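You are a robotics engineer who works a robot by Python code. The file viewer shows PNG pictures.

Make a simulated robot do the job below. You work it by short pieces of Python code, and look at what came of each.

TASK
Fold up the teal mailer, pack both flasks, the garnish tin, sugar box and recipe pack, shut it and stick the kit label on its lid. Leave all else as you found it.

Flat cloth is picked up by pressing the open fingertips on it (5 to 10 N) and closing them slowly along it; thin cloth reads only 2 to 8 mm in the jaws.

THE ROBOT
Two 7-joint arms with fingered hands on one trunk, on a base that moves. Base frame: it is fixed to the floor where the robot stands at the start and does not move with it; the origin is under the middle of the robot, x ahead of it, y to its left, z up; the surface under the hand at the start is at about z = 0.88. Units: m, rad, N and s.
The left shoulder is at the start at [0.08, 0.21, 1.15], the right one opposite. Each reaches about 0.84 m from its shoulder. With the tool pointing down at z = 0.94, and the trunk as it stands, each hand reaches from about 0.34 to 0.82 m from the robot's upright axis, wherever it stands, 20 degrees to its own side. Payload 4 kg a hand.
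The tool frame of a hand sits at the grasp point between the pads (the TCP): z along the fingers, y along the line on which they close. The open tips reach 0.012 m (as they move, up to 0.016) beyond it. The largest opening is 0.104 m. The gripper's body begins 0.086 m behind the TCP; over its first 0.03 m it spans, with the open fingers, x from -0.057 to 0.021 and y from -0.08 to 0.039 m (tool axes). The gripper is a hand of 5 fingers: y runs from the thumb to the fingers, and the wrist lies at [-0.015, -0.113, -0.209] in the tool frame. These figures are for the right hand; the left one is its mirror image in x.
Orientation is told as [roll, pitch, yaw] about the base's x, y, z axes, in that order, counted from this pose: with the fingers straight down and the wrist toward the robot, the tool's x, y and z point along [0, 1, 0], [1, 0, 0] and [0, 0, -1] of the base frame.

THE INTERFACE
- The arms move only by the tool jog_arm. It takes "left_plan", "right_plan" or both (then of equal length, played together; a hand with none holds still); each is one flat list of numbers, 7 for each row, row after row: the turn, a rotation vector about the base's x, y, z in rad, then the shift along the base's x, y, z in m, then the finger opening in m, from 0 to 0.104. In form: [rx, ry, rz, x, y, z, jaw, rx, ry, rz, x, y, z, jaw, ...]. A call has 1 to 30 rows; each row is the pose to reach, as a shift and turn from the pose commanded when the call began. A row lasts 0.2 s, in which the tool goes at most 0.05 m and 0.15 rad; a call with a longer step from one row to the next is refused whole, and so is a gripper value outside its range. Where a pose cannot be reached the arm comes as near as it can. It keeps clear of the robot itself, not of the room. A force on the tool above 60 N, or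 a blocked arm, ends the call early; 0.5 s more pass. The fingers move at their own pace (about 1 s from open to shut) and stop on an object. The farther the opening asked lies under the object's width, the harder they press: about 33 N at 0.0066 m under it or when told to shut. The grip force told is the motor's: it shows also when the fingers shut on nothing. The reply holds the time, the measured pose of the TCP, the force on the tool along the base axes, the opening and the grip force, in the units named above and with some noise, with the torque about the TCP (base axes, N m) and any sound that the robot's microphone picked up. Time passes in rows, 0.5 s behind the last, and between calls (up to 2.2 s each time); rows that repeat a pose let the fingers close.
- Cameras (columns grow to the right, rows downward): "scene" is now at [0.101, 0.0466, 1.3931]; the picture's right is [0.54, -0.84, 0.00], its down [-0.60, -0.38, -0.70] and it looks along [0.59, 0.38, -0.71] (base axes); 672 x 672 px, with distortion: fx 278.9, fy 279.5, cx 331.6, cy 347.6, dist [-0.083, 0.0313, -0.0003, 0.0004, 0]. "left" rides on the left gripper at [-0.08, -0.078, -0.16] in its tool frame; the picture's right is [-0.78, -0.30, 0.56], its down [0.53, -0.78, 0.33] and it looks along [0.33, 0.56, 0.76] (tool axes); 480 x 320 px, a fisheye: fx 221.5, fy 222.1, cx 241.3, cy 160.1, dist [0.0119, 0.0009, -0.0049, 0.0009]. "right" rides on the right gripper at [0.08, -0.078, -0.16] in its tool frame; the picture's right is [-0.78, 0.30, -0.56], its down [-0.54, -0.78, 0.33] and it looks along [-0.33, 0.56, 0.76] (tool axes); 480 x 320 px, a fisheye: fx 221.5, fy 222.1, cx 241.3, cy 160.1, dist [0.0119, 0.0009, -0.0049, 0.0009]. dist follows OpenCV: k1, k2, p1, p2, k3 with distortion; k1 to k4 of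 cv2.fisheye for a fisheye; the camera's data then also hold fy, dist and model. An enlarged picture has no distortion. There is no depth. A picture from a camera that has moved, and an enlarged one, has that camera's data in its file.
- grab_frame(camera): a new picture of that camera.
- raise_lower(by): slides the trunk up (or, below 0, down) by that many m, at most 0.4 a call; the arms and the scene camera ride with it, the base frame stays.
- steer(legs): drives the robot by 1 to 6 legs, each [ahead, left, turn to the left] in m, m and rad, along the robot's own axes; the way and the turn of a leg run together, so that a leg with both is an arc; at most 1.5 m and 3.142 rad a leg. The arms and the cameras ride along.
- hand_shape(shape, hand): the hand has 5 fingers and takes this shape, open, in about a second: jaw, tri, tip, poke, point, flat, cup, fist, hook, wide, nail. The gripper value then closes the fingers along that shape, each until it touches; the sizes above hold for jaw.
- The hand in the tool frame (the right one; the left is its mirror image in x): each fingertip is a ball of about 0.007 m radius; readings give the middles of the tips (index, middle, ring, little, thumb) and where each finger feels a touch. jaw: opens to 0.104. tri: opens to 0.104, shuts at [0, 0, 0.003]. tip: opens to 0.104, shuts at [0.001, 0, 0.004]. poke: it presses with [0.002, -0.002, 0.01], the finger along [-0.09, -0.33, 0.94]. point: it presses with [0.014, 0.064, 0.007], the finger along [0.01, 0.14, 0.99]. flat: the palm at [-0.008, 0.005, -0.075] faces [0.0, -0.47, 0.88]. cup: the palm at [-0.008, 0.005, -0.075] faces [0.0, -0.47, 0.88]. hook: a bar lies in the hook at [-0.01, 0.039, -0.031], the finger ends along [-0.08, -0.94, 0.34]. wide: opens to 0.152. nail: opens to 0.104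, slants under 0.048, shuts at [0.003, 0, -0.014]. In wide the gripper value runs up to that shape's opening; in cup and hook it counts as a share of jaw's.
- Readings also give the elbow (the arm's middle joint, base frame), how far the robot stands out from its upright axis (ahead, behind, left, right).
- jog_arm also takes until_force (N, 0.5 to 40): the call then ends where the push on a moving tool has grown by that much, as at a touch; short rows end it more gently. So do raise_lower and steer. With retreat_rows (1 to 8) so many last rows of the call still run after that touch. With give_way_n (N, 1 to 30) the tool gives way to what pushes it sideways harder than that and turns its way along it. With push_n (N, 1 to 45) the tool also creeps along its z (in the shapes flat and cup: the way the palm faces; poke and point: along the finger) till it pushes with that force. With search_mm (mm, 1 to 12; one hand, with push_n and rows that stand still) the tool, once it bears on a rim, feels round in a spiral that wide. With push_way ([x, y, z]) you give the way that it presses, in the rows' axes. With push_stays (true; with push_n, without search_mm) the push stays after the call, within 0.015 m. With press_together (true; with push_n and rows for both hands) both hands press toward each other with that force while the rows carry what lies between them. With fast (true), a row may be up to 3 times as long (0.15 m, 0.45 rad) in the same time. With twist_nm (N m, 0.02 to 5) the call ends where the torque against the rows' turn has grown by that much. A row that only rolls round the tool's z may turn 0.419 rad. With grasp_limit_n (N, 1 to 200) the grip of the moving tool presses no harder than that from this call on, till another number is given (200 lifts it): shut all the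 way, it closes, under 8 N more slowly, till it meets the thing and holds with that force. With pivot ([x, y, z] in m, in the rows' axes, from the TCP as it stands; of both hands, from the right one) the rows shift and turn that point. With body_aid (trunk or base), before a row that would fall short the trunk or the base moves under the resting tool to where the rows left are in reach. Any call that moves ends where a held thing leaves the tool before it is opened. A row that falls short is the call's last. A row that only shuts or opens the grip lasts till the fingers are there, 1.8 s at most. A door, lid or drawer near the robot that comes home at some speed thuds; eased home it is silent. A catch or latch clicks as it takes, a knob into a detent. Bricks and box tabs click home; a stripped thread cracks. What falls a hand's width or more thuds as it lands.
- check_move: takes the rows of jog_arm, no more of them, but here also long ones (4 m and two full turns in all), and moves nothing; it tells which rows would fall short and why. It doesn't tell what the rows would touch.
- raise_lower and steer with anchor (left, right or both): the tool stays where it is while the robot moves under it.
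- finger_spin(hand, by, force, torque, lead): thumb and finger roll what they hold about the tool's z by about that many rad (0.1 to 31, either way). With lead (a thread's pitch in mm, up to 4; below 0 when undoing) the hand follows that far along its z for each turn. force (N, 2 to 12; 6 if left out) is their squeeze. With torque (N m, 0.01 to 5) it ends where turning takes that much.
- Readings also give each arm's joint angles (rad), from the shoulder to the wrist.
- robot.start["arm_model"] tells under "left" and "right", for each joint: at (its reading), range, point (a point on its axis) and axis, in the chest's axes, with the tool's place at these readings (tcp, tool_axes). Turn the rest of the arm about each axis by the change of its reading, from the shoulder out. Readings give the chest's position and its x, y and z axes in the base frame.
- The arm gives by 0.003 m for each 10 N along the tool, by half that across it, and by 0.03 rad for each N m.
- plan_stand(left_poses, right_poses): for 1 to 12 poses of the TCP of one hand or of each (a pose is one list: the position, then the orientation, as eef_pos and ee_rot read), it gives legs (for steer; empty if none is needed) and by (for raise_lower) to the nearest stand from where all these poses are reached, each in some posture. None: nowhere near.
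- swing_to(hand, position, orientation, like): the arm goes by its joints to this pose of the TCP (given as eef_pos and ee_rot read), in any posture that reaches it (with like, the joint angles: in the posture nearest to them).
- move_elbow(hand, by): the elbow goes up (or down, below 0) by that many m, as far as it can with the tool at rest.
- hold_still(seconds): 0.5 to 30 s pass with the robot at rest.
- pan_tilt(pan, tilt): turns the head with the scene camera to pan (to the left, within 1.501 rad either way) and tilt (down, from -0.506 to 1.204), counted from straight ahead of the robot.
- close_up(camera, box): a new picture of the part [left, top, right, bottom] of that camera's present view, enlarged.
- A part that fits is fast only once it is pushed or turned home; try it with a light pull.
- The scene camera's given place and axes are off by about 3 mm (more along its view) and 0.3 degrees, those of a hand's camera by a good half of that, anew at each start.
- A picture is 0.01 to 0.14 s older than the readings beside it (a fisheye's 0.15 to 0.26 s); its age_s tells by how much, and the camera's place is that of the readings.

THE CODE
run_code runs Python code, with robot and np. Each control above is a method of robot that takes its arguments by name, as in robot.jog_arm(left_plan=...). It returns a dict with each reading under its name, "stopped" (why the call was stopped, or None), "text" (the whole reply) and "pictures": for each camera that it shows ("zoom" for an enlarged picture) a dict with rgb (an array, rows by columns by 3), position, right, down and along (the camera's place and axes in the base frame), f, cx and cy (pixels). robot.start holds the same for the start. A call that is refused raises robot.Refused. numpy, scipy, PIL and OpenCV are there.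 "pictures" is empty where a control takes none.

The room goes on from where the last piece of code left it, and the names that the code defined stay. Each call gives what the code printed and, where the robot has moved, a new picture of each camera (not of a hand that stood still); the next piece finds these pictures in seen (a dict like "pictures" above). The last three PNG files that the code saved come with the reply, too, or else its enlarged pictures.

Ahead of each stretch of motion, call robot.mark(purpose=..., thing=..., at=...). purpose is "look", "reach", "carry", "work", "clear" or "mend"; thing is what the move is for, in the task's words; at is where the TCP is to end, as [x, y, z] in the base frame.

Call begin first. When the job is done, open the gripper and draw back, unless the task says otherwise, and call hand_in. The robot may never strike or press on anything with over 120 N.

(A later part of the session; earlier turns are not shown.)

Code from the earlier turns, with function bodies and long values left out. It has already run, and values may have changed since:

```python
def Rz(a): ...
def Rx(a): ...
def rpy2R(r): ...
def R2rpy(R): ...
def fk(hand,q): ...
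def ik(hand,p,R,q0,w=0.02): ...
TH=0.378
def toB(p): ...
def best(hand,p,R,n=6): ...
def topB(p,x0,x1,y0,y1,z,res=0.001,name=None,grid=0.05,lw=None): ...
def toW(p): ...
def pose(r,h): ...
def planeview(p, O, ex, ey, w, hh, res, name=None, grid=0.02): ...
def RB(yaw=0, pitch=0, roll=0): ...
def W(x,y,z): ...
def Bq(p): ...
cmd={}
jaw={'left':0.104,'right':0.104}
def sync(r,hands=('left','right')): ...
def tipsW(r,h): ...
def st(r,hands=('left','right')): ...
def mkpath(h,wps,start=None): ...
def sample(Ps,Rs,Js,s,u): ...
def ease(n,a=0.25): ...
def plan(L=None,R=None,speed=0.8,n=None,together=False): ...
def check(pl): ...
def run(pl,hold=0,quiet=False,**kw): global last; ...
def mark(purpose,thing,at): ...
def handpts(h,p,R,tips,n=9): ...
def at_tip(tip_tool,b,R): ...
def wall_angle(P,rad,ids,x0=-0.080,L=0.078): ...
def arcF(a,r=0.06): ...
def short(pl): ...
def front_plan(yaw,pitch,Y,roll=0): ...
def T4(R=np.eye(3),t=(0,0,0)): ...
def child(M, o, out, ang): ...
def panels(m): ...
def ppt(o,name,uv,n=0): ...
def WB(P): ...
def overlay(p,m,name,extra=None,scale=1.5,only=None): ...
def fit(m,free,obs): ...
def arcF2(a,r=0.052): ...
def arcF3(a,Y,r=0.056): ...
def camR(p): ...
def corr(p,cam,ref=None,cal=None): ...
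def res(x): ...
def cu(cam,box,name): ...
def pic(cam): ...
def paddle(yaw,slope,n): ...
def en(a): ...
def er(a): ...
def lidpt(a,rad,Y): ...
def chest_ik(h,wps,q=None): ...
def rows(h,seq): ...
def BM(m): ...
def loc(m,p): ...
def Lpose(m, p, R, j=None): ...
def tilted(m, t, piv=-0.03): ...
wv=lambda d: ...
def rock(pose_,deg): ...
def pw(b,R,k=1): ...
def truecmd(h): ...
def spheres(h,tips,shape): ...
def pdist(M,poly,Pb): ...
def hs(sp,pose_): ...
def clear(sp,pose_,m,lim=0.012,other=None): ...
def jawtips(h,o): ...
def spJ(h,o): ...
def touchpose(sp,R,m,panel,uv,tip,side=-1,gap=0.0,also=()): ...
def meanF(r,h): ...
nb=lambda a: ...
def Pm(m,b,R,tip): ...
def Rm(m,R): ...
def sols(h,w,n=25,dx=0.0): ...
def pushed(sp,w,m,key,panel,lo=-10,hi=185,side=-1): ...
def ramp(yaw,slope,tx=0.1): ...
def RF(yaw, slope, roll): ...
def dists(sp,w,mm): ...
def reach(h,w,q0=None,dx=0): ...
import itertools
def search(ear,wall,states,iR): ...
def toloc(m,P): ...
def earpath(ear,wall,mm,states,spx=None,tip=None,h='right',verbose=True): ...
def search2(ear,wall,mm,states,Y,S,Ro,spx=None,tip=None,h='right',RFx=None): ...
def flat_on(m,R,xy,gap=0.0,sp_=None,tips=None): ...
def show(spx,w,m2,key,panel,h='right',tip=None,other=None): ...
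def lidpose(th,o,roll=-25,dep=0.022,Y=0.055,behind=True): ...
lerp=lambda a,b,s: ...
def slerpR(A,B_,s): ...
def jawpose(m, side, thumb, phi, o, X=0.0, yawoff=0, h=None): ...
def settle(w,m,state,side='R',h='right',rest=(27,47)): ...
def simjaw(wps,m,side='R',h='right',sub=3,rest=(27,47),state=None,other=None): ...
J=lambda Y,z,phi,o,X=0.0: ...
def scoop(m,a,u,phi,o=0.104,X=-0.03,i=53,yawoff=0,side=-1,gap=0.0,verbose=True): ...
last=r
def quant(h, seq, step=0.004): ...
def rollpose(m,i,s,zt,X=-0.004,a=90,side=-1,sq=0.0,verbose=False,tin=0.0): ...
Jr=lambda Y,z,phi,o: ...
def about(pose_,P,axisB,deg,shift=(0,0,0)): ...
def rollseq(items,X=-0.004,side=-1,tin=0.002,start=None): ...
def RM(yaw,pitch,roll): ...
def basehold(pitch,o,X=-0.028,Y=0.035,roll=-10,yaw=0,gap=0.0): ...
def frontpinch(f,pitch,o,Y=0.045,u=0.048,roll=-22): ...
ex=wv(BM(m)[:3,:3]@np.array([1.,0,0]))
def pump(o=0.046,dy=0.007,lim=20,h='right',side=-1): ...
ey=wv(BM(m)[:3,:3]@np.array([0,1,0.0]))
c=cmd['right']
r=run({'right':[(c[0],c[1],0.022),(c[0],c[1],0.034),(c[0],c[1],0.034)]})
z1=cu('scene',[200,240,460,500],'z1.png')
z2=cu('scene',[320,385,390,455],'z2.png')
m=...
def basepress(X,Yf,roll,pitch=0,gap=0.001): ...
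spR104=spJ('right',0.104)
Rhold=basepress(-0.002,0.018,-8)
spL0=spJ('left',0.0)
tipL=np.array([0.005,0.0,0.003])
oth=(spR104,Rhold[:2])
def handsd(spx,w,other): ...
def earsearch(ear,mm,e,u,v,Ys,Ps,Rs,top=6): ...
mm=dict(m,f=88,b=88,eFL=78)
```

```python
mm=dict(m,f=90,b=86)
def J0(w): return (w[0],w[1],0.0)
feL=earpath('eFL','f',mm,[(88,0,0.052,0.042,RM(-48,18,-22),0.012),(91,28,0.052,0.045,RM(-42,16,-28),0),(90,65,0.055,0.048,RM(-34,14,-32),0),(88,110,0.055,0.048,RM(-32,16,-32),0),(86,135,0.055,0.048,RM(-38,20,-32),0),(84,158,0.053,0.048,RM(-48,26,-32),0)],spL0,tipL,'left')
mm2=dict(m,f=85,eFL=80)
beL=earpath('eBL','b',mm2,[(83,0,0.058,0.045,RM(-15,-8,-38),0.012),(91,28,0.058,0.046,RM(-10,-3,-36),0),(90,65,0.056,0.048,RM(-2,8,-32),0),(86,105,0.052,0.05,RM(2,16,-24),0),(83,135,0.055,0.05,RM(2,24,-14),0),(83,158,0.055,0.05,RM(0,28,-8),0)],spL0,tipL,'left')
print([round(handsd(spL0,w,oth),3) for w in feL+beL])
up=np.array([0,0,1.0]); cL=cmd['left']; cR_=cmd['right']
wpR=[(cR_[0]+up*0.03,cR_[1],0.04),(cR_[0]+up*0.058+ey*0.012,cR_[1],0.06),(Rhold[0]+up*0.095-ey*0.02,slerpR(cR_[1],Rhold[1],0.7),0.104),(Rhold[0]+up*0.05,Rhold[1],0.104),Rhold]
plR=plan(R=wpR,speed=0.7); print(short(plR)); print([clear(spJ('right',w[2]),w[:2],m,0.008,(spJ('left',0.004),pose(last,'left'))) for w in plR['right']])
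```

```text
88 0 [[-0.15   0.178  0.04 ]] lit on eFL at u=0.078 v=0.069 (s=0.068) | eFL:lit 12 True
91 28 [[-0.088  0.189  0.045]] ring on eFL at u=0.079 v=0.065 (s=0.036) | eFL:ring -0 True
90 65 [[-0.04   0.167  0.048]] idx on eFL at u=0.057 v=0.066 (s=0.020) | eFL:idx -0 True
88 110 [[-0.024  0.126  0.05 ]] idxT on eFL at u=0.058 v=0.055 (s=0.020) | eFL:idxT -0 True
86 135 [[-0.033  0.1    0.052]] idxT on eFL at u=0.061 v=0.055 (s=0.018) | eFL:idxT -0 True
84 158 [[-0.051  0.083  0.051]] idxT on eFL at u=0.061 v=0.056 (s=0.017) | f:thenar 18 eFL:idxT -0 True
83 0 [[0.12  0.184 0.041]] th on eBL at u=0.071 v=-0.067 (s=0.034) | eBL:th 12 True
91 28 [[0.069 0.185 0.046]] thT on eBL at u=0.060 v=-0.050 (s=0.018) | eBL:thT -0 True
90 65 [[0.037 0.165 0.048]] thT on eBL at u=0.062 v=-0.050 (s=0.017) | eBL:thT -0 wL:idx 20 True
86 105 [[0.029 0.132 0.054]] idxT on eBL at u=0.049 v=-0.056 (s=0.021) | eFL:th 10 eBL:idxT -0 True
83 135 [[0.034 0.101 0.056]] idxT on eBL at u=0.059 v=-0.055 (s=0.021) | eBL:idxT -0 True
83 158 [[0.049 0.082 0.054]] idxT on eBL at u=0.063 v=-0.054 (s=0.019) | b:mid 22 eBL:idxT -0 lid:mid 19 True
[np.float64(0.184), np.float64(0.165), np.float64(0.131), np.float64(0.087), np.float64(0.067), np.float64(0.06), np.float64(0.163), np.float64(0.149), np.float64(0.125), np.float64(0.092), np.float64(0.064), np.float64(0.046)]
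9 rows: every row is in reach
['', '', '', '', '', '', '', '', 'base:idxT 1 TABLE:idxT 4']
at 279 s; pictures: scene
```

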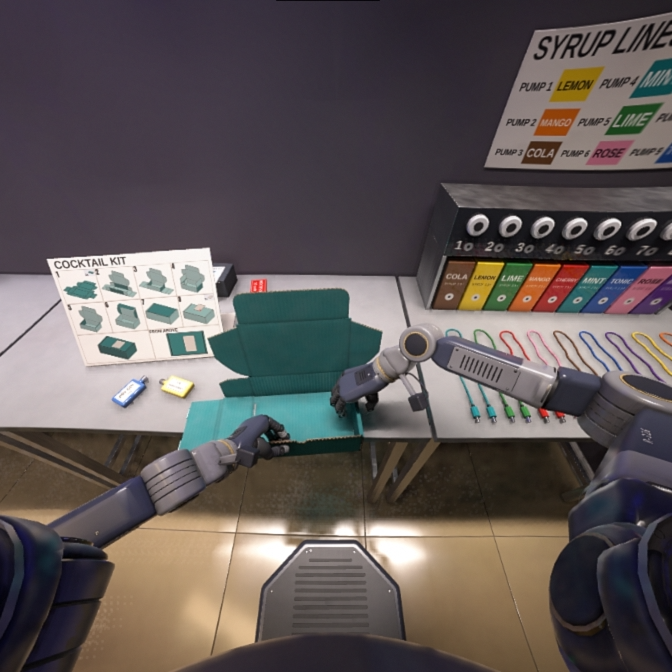

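```python
mark('reach','teal mailer',Rhold[0])
r=run(plR,grasp_limit_n=200)
r=run({'right':[Rhold]*3},push_n=22,push_way=[0,0,-1],push_stays=True)
cL=cmd['left']; f0=feL[0]
pre=[(cL[0],cL[1],0.02),(cL[0]+up*0.012,cL[1],0.035)]
wpL=[(cL[0]+up*0.055+ey*0.025,cL[1],0.035),(cL[0]+up*0.068+ey*0.075-ex*0.02,slerpR(cL[1],f0[1],0.45),0.02),(f0[0]+up*0.05-ey*0.01,slerpR(cL[1],f0[1],0.9),0.0),J0(f0)]
sv=cmd['left'],jaw['left']; cmd['left']=pre[-1][:2]; jaw['left']=0.035; rest=plan(L=wpL,speed=0.7)['left']; cmd['left'],jaw['left']=sv
pl={'left':pre+rest}; print(short(pl)); print([clear(spJ('left',w[2]),w[:2],m,0.008,oth) for w in rest])
print(toloc(m,tipsW(last,'right')).round(3))
```

```text
right B [-0.0678  0.0209  0.015 ] roll,-pitch,yaw [-7.8  0.3 94.5] F [ 0.6  0.2 -0.4] T [-0.04 -0.02  0.02] open 0.0972 grip 0.0 q [ 0.49  1.22 -1.82  1.54  1.53 -0.72 -0.74]
  > left_touch: [[-0.0064, 0.004, 0.0029], [0.0104, 0.004, 0.0037], [0.0271, 0.0015, -0.0016], -, [0.0001, 0.0003, 0.0]]
  > right joints allow a turn about the tool's z of: [2.618, -2.618]
right B [-0.0684  0.0216  0.0116] roll,-pitch,yaw [-8.3 -1.1 94.2] F [-1.1 -3.8 20.7] T [ 0.76 -0.06  0.  ] open 0.0977 grip 0.1 q [ 0.51  1.19 -1.82  1.53  1.53 -0.7  -0.78]
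  > left_mean force: [1.36, 1.19, 0.96]
  > left_touch: [[-0.0062, 0.0034, 0.0031], [0.0099, 0.0023, 0.0029], [0.0261, 0.0003, -0.001], [0.0423, 0.0003, -0.0123], [-0.0002, 0.0004, -0.0002]]
  > right_mean force: [0.3, -2.58, 12.74]
  > right_still pressing with: 22
  > right_touch: [[0.007, 0.0595, 0.0087], [-0.0077, 0.0597, 0.011], -, -, [0.0013, -0.0598, 0.0072]]
  > right joints allow a turn about the tool's z of: [2.618, -2.618]
14 rows: every row is in reach
['', '', '', '', '', '', '', '', '', '', '', '']
[[-0.001  0.02   0.006]
 [ 0.015  0.018  0.009]
 [ 0.032  0.019  0.014]
 [ 0.044  0.017  0.035]
 [ 0.004 -0.101  0.007]]
at 282 s; pictures: scene, right
```

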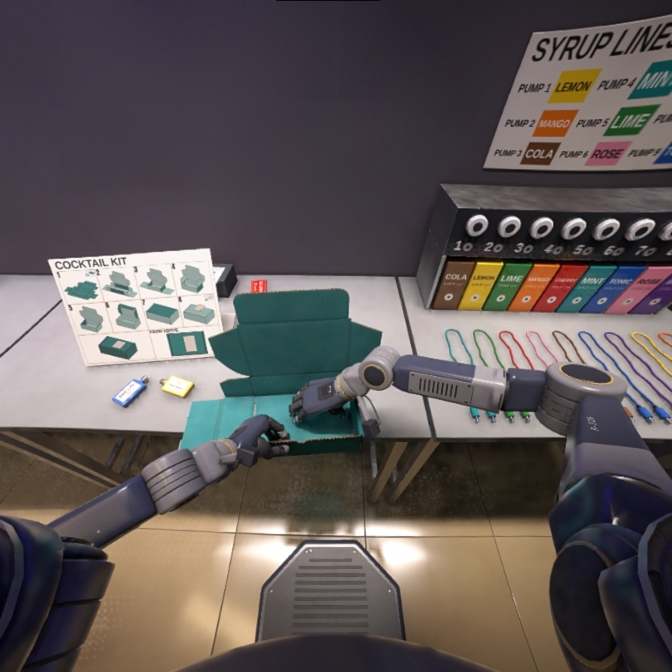

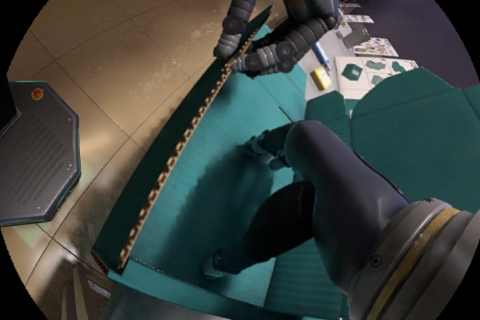

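```python
mark('reach','teal mailer',f0[0])
r=run(pl,quiet=True)
mark('work','teal mailer',feL[-1][0])
pl=plan(L=[J0(w) for w in feL[1:3]],speed=0.42); print(short(pl))
r=run(pl); st(r,('right',))
z1=cu('scene',[170,270,430,530],'z1.png'); overlay(z1,dict(m,f=90,eFL=65),'o1.png')
```

```text
7 rows: every row is in reach
left B [-0.1313  0.2222  0.0557] roll,-pitch,yaw [-31.7 -15.  -30.3] F [-0.5  0.4  0.2] T [-0.03 -0.02  0.01] open 0.0 grip 32.9 q [ 1.4   1.59 -2.43  1.74  0.22  0.56  1.42]
  > left_touch: [-, [0.011, 0.0286, -0.0051], -, -, -]
  > right_still pressing with: 22
  > right_touch: [[0.0071, 0.0576, 0.0088], [-0.0065, 0.0614, 0.0105], -, -, [0.0046, -0.0657, 0.0071]]
  > left joints allow a turn about the tool's z of: [6.283, -1.396]
right B [-0.068   0.0202  0.011 ] roll,-pitch,yaw [-8.4 -1.1 94.4] F [-1.9 -6.9 21.5] T [ 0.42 -0.03  0.05] open 0.0926 grip 0.0 q [ 0.51  1.2  -1.82  1.53  1.53 -0.71 -0.78]
  > left_touch: [-, [0.011, 0.0286, -0.0051], -, -, -]
  > right_still pressing with: 22
  > right_touch: [[0.0071, 0.0576, 0.0088], [-0.0065, 0.0614, 0.0105], -, -, [0.0046, -0.0657, 0.0071]]
  > left joints allow a turn about the tool's z of: [6.283, -1.396]
at 291 s; pictures: scene, right, left, z1.png, o1.png
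```

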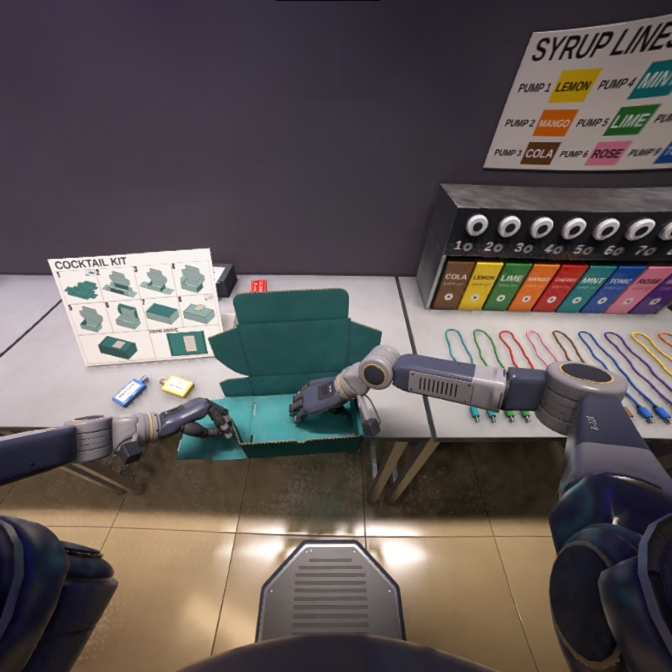

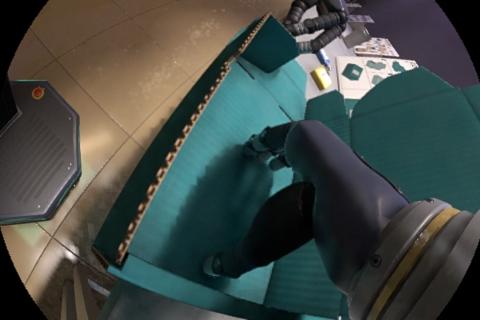

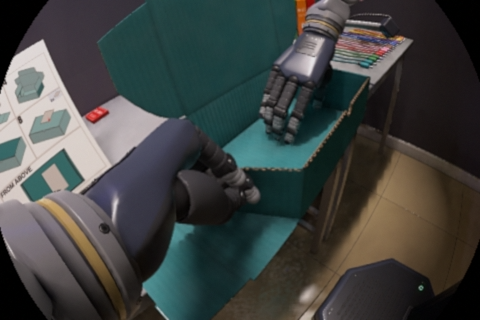

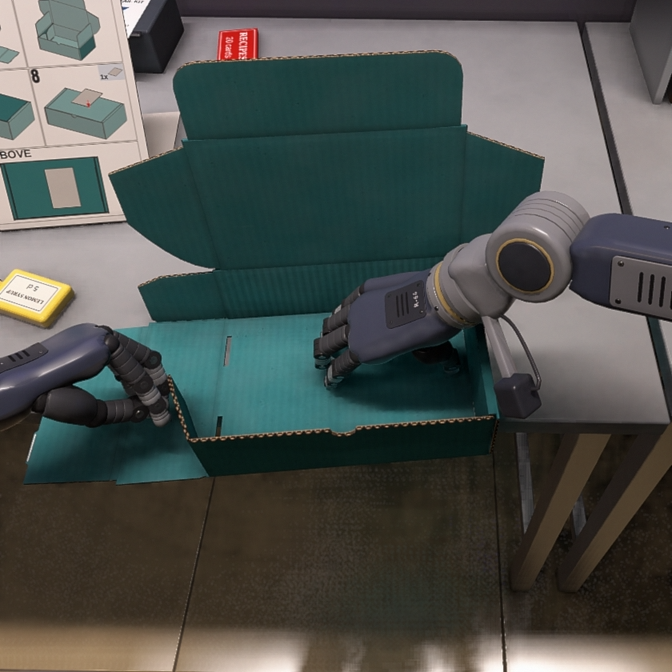

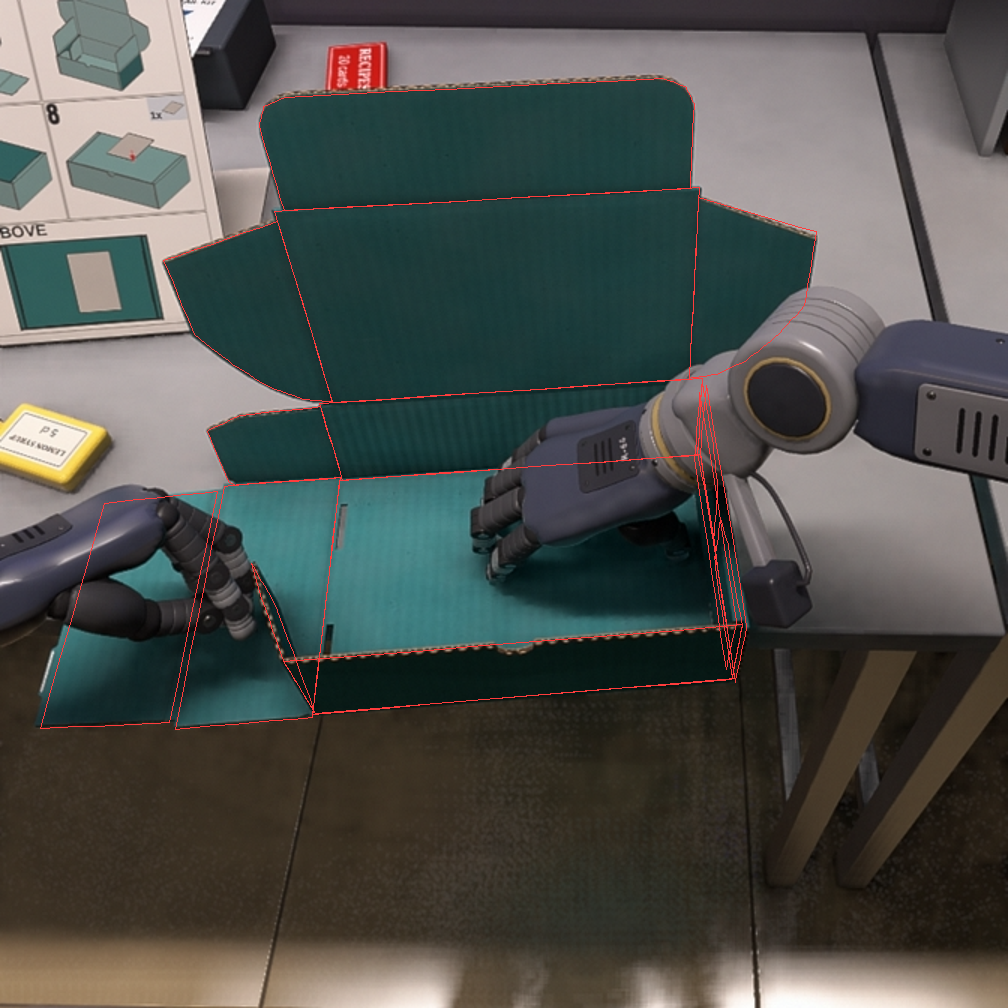

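```python
tl=np.array(last['left_fingertips']); print(tl); spL0=spheres('left',tl,'jaw')
feL2=earpath('eFL','f',mm,[(89,100,0.052,0.048,RM(-32,16,-32),0),(87,130,0.052,0.048,RM(-38,20,-32),0),(85,156,0.052,0.048,RM(-48,26,-32),0)],spL0,tipL,'left')
pl=plan(L=[J0(w) for w in feL2],speed=0.4); print(short(pl))
r=run(pl,hold=2); print(meanF(r,'left'))
z1=cu('scene',[170,270,430,530],'z1.png'); overlay(z1,dict(m,f=85,eFL=156),'o1.png')
```

```text
[[-0.0051 -0.0002  0.0034]
 [ 0.0123  0.0057  0.0038]
 [ 0.0267  0.0039 -0.0003]
 [ 0.0423  0.006  -0.0121]
 [ 0.0023  0.0063 -0.002 ]]
89 100 [[-0.028  0.134  0.049]] idxT on eFL at u=0.047 v=0.053 (s=0.017) | eFL:idxT -0 True
87 130 [[-0.032  0.106  0.051]] idxT on eFL at u=0.051 v=0.053 (s=0.018) | eFL:idxT -0 True
85 156 [[-0.047  0.086  0.051]] idxT on eFL at u=0.053 v=0.053 (s=0.018) | eFL:idxT -0 True
9 rows: every row is in reach
left B [-0.1326  0.1421  0.0582] roll,-pitch,yaw [-31.7 -26.6 -43.9] F [0.3 1.9 0.3] T [ 0.02 -0.01 -0.02] open 0.0 grip 33.0 q [ 1.29  1.42 -2.37  1.69  0.15  0.66  1.28]
  > left_mean force: [0.42, 0.96, 0.0]
  > right_mean force: [0.58, -6.44, 22.3]
  > right_still pressing with: 22
  > right_touch: [-, [-0.0068, 0.0622, 0.0112], -, -, [0.0022, -0.0649, 0.0068]]
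  > left joints allow a turn about the tool's z of: [6.283, -4.014]
[0.74 0.74 0.  ]
at 296 s; pictures: scene, left, z1.png, o1.png
```

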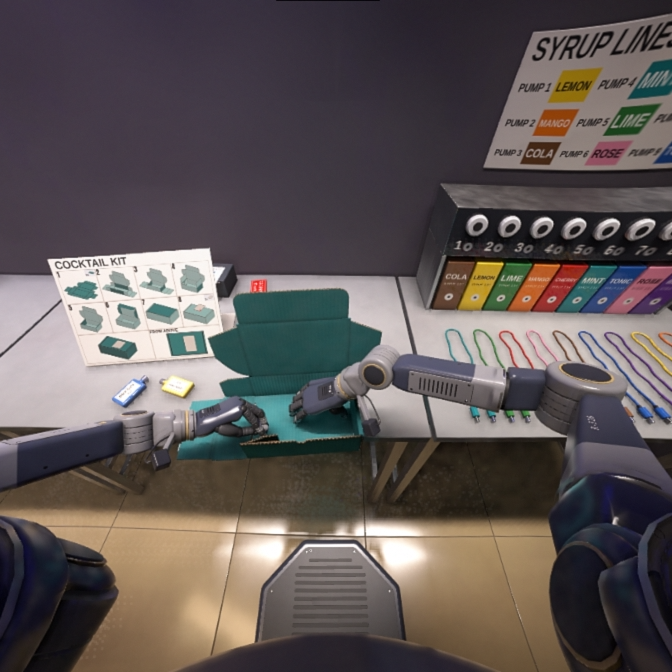

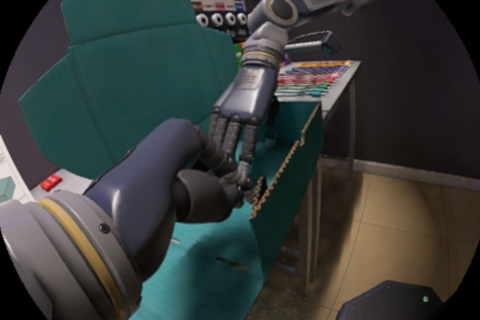

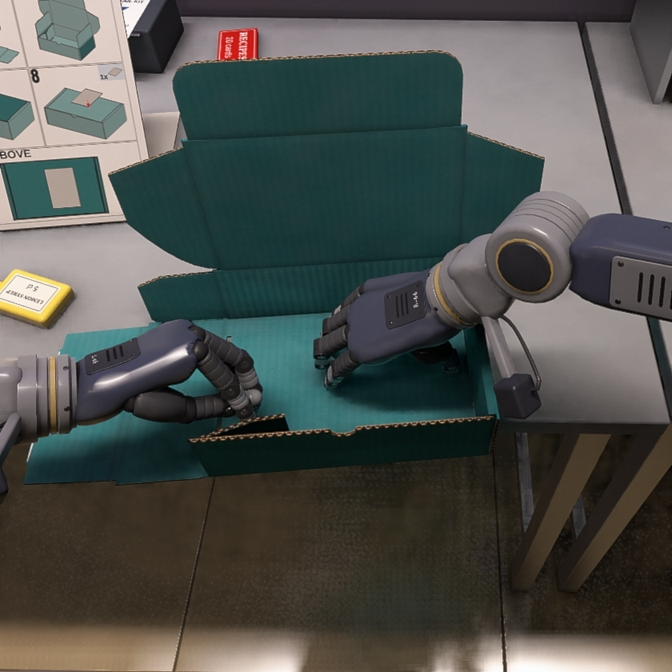

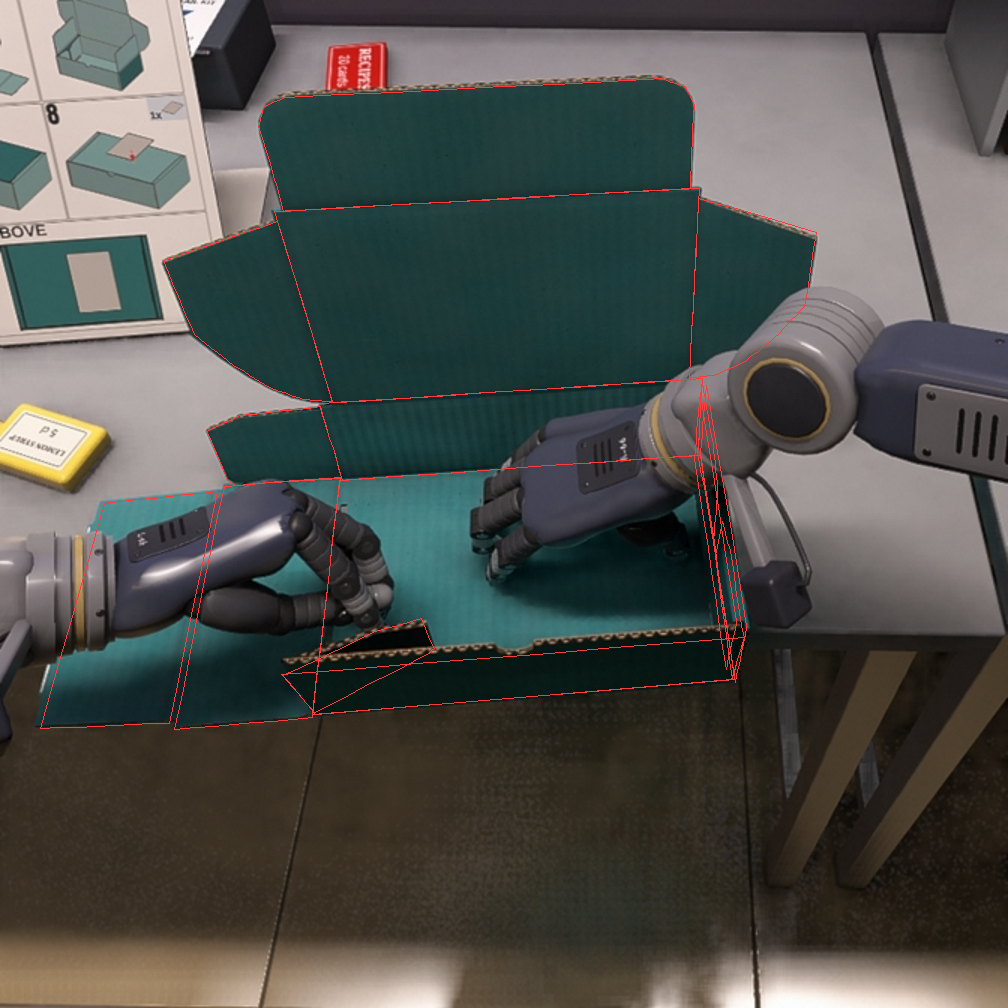

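```python
mm2=dict(m,f=90,eFL=86)
beL=earpath('eBL','b',mm2,[(83,0,0.058,0.047,RM(-15,-8,-38),0.012),(90,28,0.058,0.046,RM(-10,-3,-36),0),(90,65,0.056,0.048,RM(-2,8,-32),0),(86,105,0.047,0.05,RM(2,14,-26),0),(84,135,0.05,0.05,RM(2,22,-16),0),(84,158,0.052,0.05,RM(0,27,-9),0)],spL0,tipL,'left')
PL=lambda p,R:Pm(m,p,R,tipL)+(0.0,)
wpL=[J0(feL2[1]),J0(feL2[0]),PL((-0.022,0.168,0.055),RM(-30,12,-34)),PL((0.04,0.222,0.07),RM(-25,2,-38)),PL((0.112,0.232,0.068),RM(-18,-6,-38)),PL((0.126,0.202,0.052),RM(-15,-8,-38)),J0(beL[0])]
pl=plan(L=wpL,speed=0.6); print(short(pl))
for w in pl['left']:
    Pb=hs(spL0,w[:2]); fl=(np.linalg.norm(np.maximum(np.abs(Pb-[0.03,0.416,0.01])-[0.055,0.06,0.012],0),axis=1)-spL0[1]).min()
    print(toloc(m,w[0]).round(3),clear(spL0,w[:2],mm2,0.012,oth),'flask %.0f'%(fl*1000),'maxX %.3f'%(Pb[:,0]+spL0[1]).max())
```

```text
83 0 [[0.111 0.183 0.044]] idxT on eBL at u=0.050 v=-0.053 (s=0.024) | eBL:idxT 12 True
90 28 [[0.067 0.184 0.046]] idxT on eBL at u=0.051 v=-0.052 (s=0.015) | eBL:idxT -0 True
90 65 [[0.038 0.165 0.048]] idxT on eBL at u=0.053 v=-0.053 (s=0.018) | eBL:idxT -0 True
86 105 [[0.034 0.131 0.053]] idxT on eBL at u=0.050 v=-0.054 (s=0.018) | eBL:idxT -0 wL:mid 18 True
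84 135 [[0.04  0.101 0.055]] idxT on eBL at u=0.058 v=-0.052 (s=0.016) | eBL:idxT -0 True
84 158 [[0.053 0.083 0.053]] mid on eBL at u=0.040 v=-0.075 (s=0.014) | b:mid 16 eBL:mid -0 lid:mid 13 wL:ring 18 True
15 rows: every row is in reach
[[-0.048  0.087  0.056]] eFL:th 0 flask 148 maxX -0.067
[[-0.043  0.091  0.056]] eFL:th -1 flask 150 maxX -0.064
[[-0.037  0.1    0.056]] eFL:th -4 flask 146 maxX -0.062
[[-0.033  0.114  0.055]] eFL:th -9 flask 139 maxX -0.061
[[-0.03   0.134  0.054]] eFL:idx -8 flask 123 maxX -0.062
[[-0.026  0.162  0.059]]  flask 103 maxX -0.058
[[-0.011  0.185  0.065]]  flask 83 maxX -0.043
[[0.012 0.204 0.072]]  flask 65 maxX -0.021
[[0.036 0.219 0.075]]  flask 49 maxX 0.003
[[0.063 0.229 0.075]]  flask 40 maxX 0.028
[[0.094 0.233 0.074]]  flask 35 maxX 0.057
[[0.117 0.226 0.072]]  flask 35 maxX 0.080
[[0.127 0.202 0.059]]  flask 41 maxX 0.091
[[0.119 0.189 0.052]]  flask 46 maxX 0.084
[[0.111 0.181 0.049]] eBL:idxT 12 flask 50 maxX 0.076
at 298 s; pictures: scene
```

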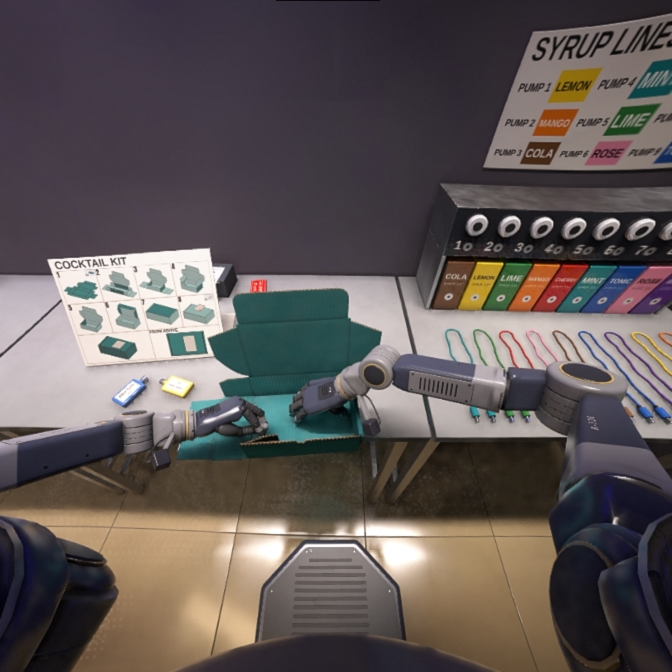

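```python
mark('reach','teal mailer',beL[0][0])
r=run(pl,quiet=True)
mark('work','teal mailer',beL[-1][0])
pl=plan(L=[J0(w) for w in beL[1:3]],speed=0.42)
r=run(pl)
z1=cu('scene',[170,270,430,530],'z1.png'); overlay(z1,dict(mm2,b=90,eBL=65),'o1.png')
```

```text
left B [-0.0512  0.2262  0.0557] roll,-pitch,yaw [-31.9  -8.8   1.8] F [-0.5  1.2  0.8] T [ 0.01  0.01 -0.02] open 0.0 grip 33.3 q [ 1.42  1.47 -2.26  1.88 -0.18 -0.09  2.14]
  > right_still pressing with: 22
  > right_touch: [[0.0091, 0.0574, 0.0105], -, -, -, [0.0047, -0.065, 0.0079]]
  > left joints allow a turn about the tool's z of: [6.283, -0.873]
at 305 s; pictures: scene, left, z1.png, o1.png
```

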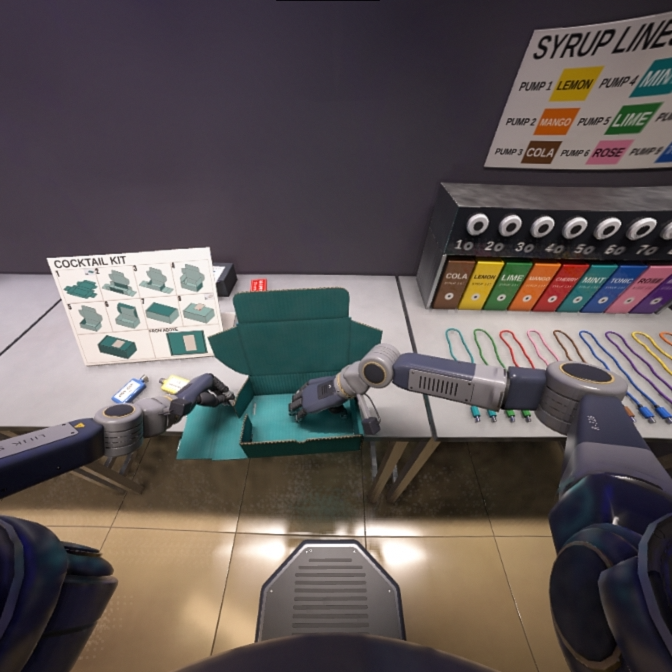

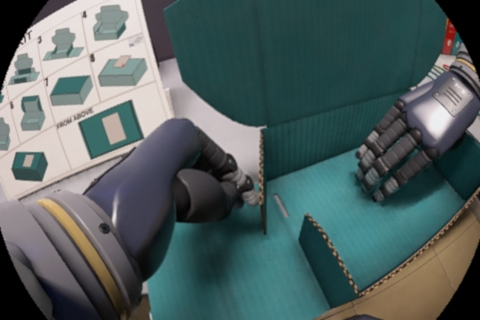

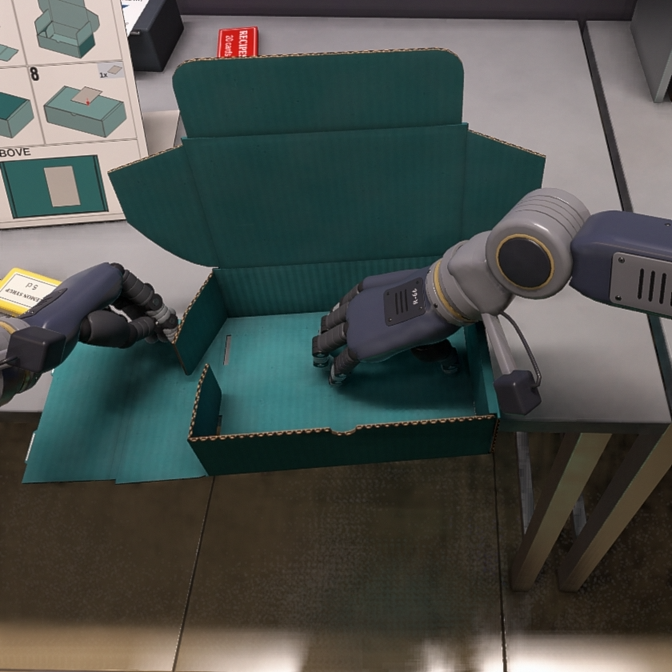

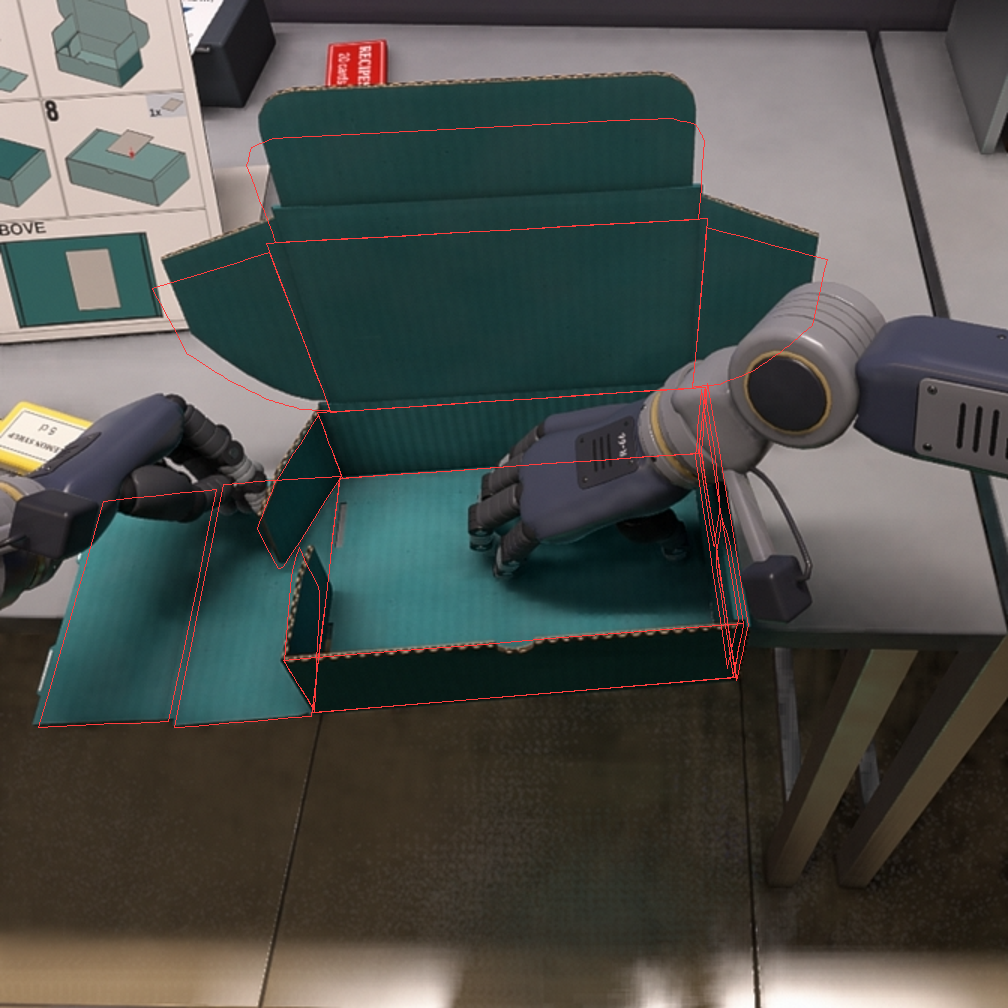

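```python
import inspect
print(m)
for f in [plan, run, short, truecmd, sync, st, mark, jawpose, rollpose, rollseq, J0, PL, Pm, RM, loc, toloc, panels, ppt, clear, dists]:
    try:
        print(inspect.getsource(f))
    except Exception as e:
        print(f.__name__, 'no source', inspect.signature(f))
z1=cu('scene',[170,270,430,530],'z1.png'); overlay(z1,m,'o1.png')
```

```text
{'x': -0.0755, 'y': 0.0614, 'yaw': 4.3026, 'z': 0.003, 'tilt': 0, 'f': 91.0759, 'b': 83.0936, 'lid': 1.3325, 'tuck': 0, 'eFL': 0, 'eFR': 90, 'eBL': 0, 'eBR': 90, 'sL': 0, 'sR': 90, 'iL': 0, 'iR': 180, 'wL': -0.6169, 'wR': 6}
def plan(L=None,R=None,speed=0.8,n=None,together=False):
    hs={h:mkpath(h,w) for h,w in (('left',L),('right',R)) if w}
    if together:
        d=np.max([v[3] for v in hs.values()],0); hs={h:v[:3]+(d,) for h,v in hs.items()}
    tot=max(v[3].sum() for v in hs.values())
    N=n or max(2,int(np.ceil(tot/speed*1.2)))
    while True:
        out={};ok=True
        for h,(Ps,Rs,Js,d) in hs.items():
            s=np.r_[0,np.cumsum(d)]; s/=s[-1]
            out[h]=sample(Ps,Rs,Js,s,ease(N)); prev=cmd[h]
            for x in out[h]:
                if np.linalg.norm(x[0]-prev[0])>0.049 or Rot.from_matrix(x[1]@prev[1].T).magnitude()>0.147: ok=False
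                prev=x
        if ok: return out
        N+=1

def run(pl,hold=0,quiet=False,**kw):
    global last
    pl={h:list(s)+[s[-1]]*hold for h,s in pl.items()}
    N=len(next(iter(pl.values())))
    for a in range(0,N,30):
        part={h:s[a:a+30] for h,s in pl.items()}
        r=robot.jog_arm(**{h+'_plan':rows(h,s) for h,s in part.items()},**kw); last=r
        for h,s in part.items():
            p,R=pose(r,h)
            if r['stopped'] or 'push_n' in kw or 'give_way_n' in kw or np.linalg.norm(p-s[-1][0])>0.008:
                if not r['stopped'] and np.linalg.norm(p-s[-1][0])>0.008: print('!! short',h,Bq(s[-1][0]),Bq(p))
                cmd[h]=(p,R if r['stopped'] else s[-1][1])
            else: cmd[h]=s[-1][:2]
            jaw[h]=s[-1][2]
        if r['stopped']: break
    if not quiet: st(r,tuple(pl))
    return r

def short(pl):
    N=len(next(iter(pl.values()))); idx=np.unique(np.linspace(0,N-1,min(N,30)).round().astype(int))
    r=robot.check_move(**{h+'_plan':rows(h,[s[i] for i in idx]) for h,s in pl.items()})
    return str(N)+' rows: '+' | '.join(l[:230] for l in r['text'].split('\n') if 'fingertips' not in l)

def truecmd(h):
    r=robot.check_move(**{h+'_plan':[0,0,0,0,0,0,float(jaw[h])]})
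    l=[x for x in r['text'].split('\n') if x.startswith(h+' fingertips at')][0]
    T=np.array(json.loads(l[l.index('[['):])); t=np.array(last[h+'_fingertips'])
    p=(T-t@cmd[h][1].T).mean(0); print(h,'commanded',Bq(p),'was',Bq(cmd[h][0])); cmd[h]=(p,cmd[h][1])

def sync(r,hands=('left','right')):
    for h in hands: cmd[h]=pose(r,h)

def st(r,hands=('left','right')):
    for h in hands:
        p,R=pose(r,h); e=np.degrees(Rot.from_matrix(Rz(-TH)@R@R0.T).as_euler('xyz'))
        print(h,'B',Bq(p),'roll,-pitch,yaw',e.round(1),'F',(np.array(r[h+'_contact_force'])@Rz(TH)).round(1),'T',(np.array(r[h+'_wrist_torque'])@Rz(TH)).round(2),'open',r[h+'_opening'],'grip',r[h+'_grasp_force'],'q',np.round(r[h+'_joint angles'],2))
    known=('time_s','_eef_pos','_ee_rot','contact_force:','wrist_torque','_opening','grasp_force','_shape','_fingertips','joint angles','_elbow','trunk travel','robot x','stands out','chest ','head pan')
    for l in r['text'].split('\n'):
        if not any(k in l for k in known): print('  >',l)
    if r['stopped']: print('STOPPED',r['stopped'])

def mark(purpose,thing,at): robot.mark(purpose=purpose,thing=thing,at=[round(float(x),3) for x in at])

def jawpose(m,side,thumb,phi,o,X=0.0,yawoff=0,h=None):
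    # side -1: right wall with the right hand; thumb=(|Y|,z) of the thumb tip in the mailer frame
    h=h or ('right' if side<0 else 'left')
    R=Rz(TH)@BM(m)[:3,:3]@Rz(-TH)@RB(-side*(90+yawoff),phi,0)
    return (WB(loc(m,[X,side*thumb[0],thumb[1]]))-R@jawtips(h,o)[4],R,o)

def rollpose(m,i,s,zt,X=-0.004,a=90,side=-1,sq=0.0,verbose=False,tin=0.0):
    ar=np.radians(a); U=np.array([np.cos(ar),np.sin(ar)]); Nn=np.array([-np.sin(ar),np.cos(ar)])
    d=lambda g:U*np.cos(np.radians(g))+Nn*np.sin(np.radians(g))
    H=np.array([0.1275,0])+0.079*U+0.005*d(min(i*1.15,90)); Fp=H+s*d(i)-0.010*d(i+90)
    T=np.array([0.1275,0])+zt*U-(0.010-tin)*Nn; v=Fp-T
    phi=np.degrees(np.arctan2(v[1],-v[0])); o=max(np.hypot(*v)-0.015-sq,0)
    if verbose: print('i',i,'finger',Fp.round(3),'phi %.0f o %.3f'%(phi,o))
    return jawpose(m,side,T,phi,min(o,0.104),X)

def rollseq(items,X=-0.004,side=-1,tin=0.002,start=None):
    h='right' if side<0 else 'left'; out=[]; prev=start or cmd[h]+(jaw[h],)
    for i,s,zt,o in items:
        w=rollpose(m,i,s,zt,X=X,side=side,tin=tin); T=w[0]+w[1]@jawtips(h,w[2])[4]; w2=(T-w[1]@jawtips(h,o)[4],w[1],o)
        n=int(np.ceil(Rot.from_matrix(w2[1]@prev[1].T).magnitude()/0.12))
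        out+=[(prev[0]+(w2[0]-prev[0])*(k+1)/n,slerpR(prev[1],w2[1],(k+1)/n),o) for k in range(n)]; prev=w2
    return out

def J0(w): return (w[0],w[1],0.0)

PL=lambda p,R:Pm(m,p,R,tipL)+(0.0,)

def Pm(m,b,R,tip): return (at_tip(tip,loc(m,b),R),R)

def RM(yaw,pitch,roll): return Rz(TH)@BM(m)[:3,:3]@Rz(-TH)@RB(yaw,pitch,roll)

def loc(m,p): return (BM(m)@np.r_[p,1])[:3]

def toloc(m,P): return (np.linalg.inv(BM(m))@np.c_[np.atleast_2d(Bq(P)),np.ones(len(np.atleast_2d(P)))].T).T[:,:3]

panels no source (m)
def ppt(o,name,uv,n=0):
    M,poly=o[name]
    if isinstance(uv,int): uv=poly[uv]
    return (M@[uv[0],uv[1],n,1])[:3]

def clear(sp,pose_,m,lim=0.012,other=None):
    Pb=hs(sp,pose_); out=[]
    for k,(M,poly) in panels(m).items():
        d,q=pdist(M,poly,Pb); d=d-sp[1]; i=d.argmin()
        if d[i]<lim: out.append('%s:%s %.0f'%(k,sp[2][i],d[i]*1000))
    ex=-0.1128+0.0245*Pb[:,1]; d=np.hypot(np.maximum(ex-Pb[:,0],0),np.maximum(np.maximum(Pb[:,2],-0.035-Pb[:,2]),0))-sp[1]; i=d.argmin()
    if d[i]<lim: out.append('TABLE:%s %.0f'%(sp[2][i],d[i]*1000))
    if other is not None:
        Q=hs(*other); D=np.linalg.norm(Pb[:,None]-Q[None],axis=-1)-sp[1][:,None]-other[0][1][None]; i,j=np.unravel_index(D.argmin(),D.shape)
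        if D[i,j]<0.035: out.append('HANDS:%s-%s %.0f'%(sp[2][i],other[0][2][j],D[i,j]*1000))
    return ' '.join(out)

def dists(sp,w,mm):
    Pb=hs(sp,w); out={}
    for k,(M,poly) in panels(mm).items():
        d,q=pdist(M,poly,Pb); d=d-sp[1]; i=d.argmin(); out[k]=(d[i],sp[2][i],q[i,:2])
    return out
at 307 s; pictures: z1.png, o1.png
```

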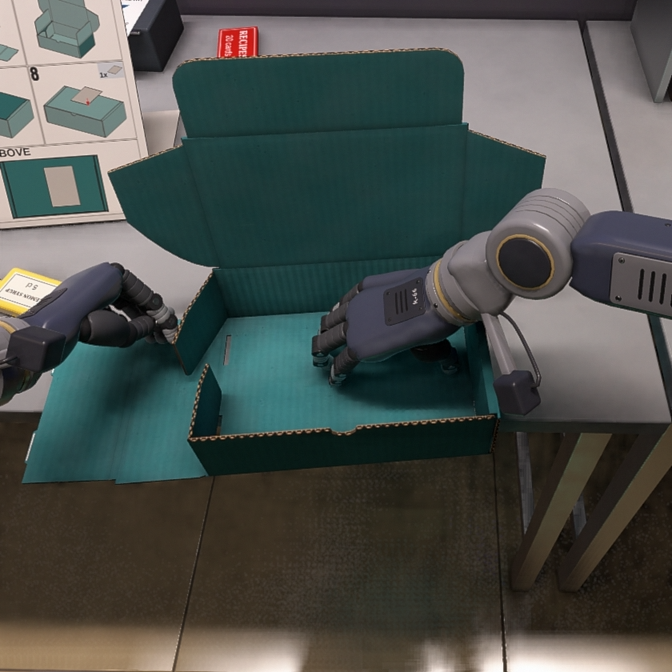

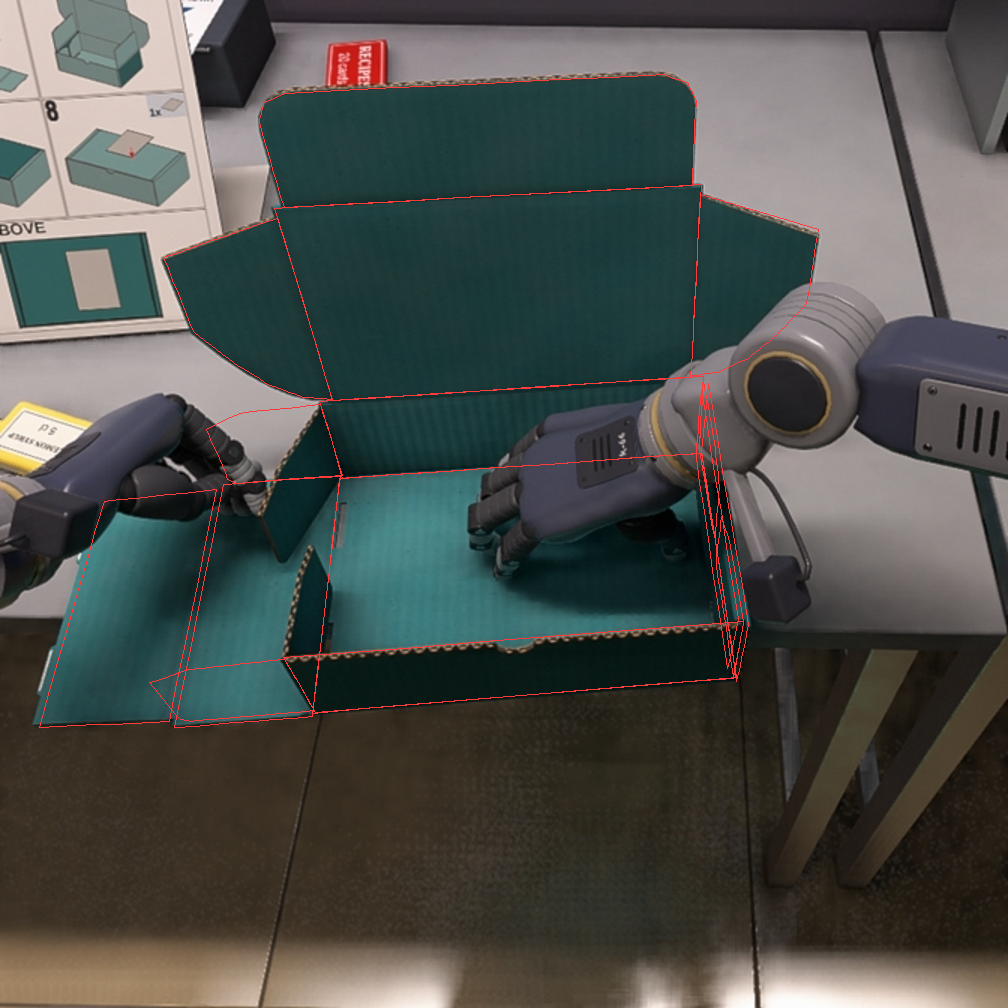

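```python
m['eFL']=87
print(len(beL))
for i,w in enumerate(beL):
    tp=toloc(m,w[0]+w[1]@tipL)[0]
    print(i,tp.round(3),clear(spL0,w[:2],dict(m,eBL=170),0.012,oth))
print(tipL)
print(short(plan(L=[J0(w) for w in beL[3:]],speed=0.4)))
```

```text
6
0 [0.111 0.183 0.044] 
1 [0.067 0.184 0.046] 
2 [0.038 0.165 0.048] 
3 [0.034 0.131 0.053] 
4 [0.04  0.101 0.055] 
5 [0.053 0.083 0.053] eBL:mid 9
[0.005 0.    0.003]
11 rows: every row is in reach
at 309 s; pictures: scene
```

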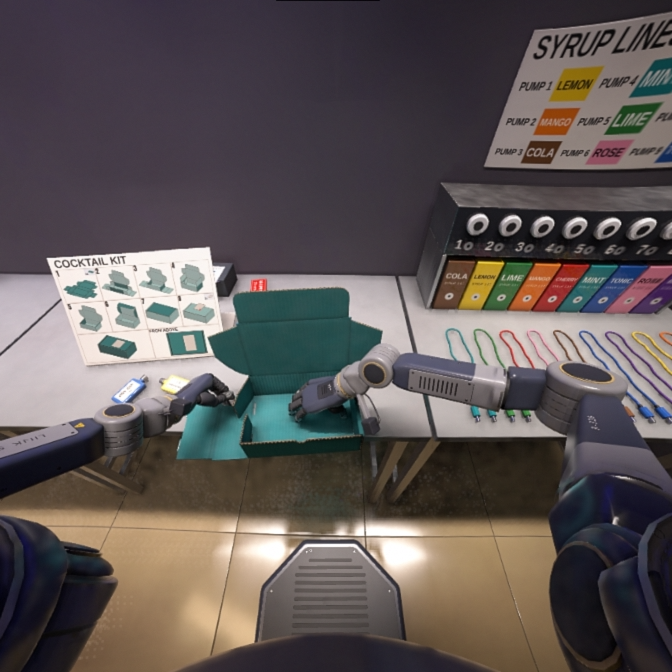

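```python
mark('work','teal mailer (back-left ear)',beL[-1][0])
r=run(plan(L=[J0(w) for w in beL[3:]],speed=0.4),hold=2)
z1=cu('scene',[170,270,430,530],'z1.png'); overlay(z1,dict(m,eBL=158),'o1.png')
```

```text
left B [-0.0312  0.1434  0.0599] roll,-pitch,yaw [ -8.9 -27.4   3.7] F [ 0.1 -0.9 -0.3] T [ 0.01 -0.01  0.  ] open 0.0 grip 4.3 q [ 1.09  1.11 -2.27  2.04 -0.43 -1.1   1.87]
  > left_mean force: [-0.46, 0.51, 0.14]
  > right_mean force: [0.48, -2.46, 22.46]
  > right_still pressing with: 22
  > right_touch: [[0.0091, 0.0565, 0.0106], -, -, -, [0.0057, -0.065, 0.0082]]
  > left joints allow a turn about the tool's z of: [5.76, -1.571]
at 312 s; pictures: scene, left, z1.png, o1.png
```

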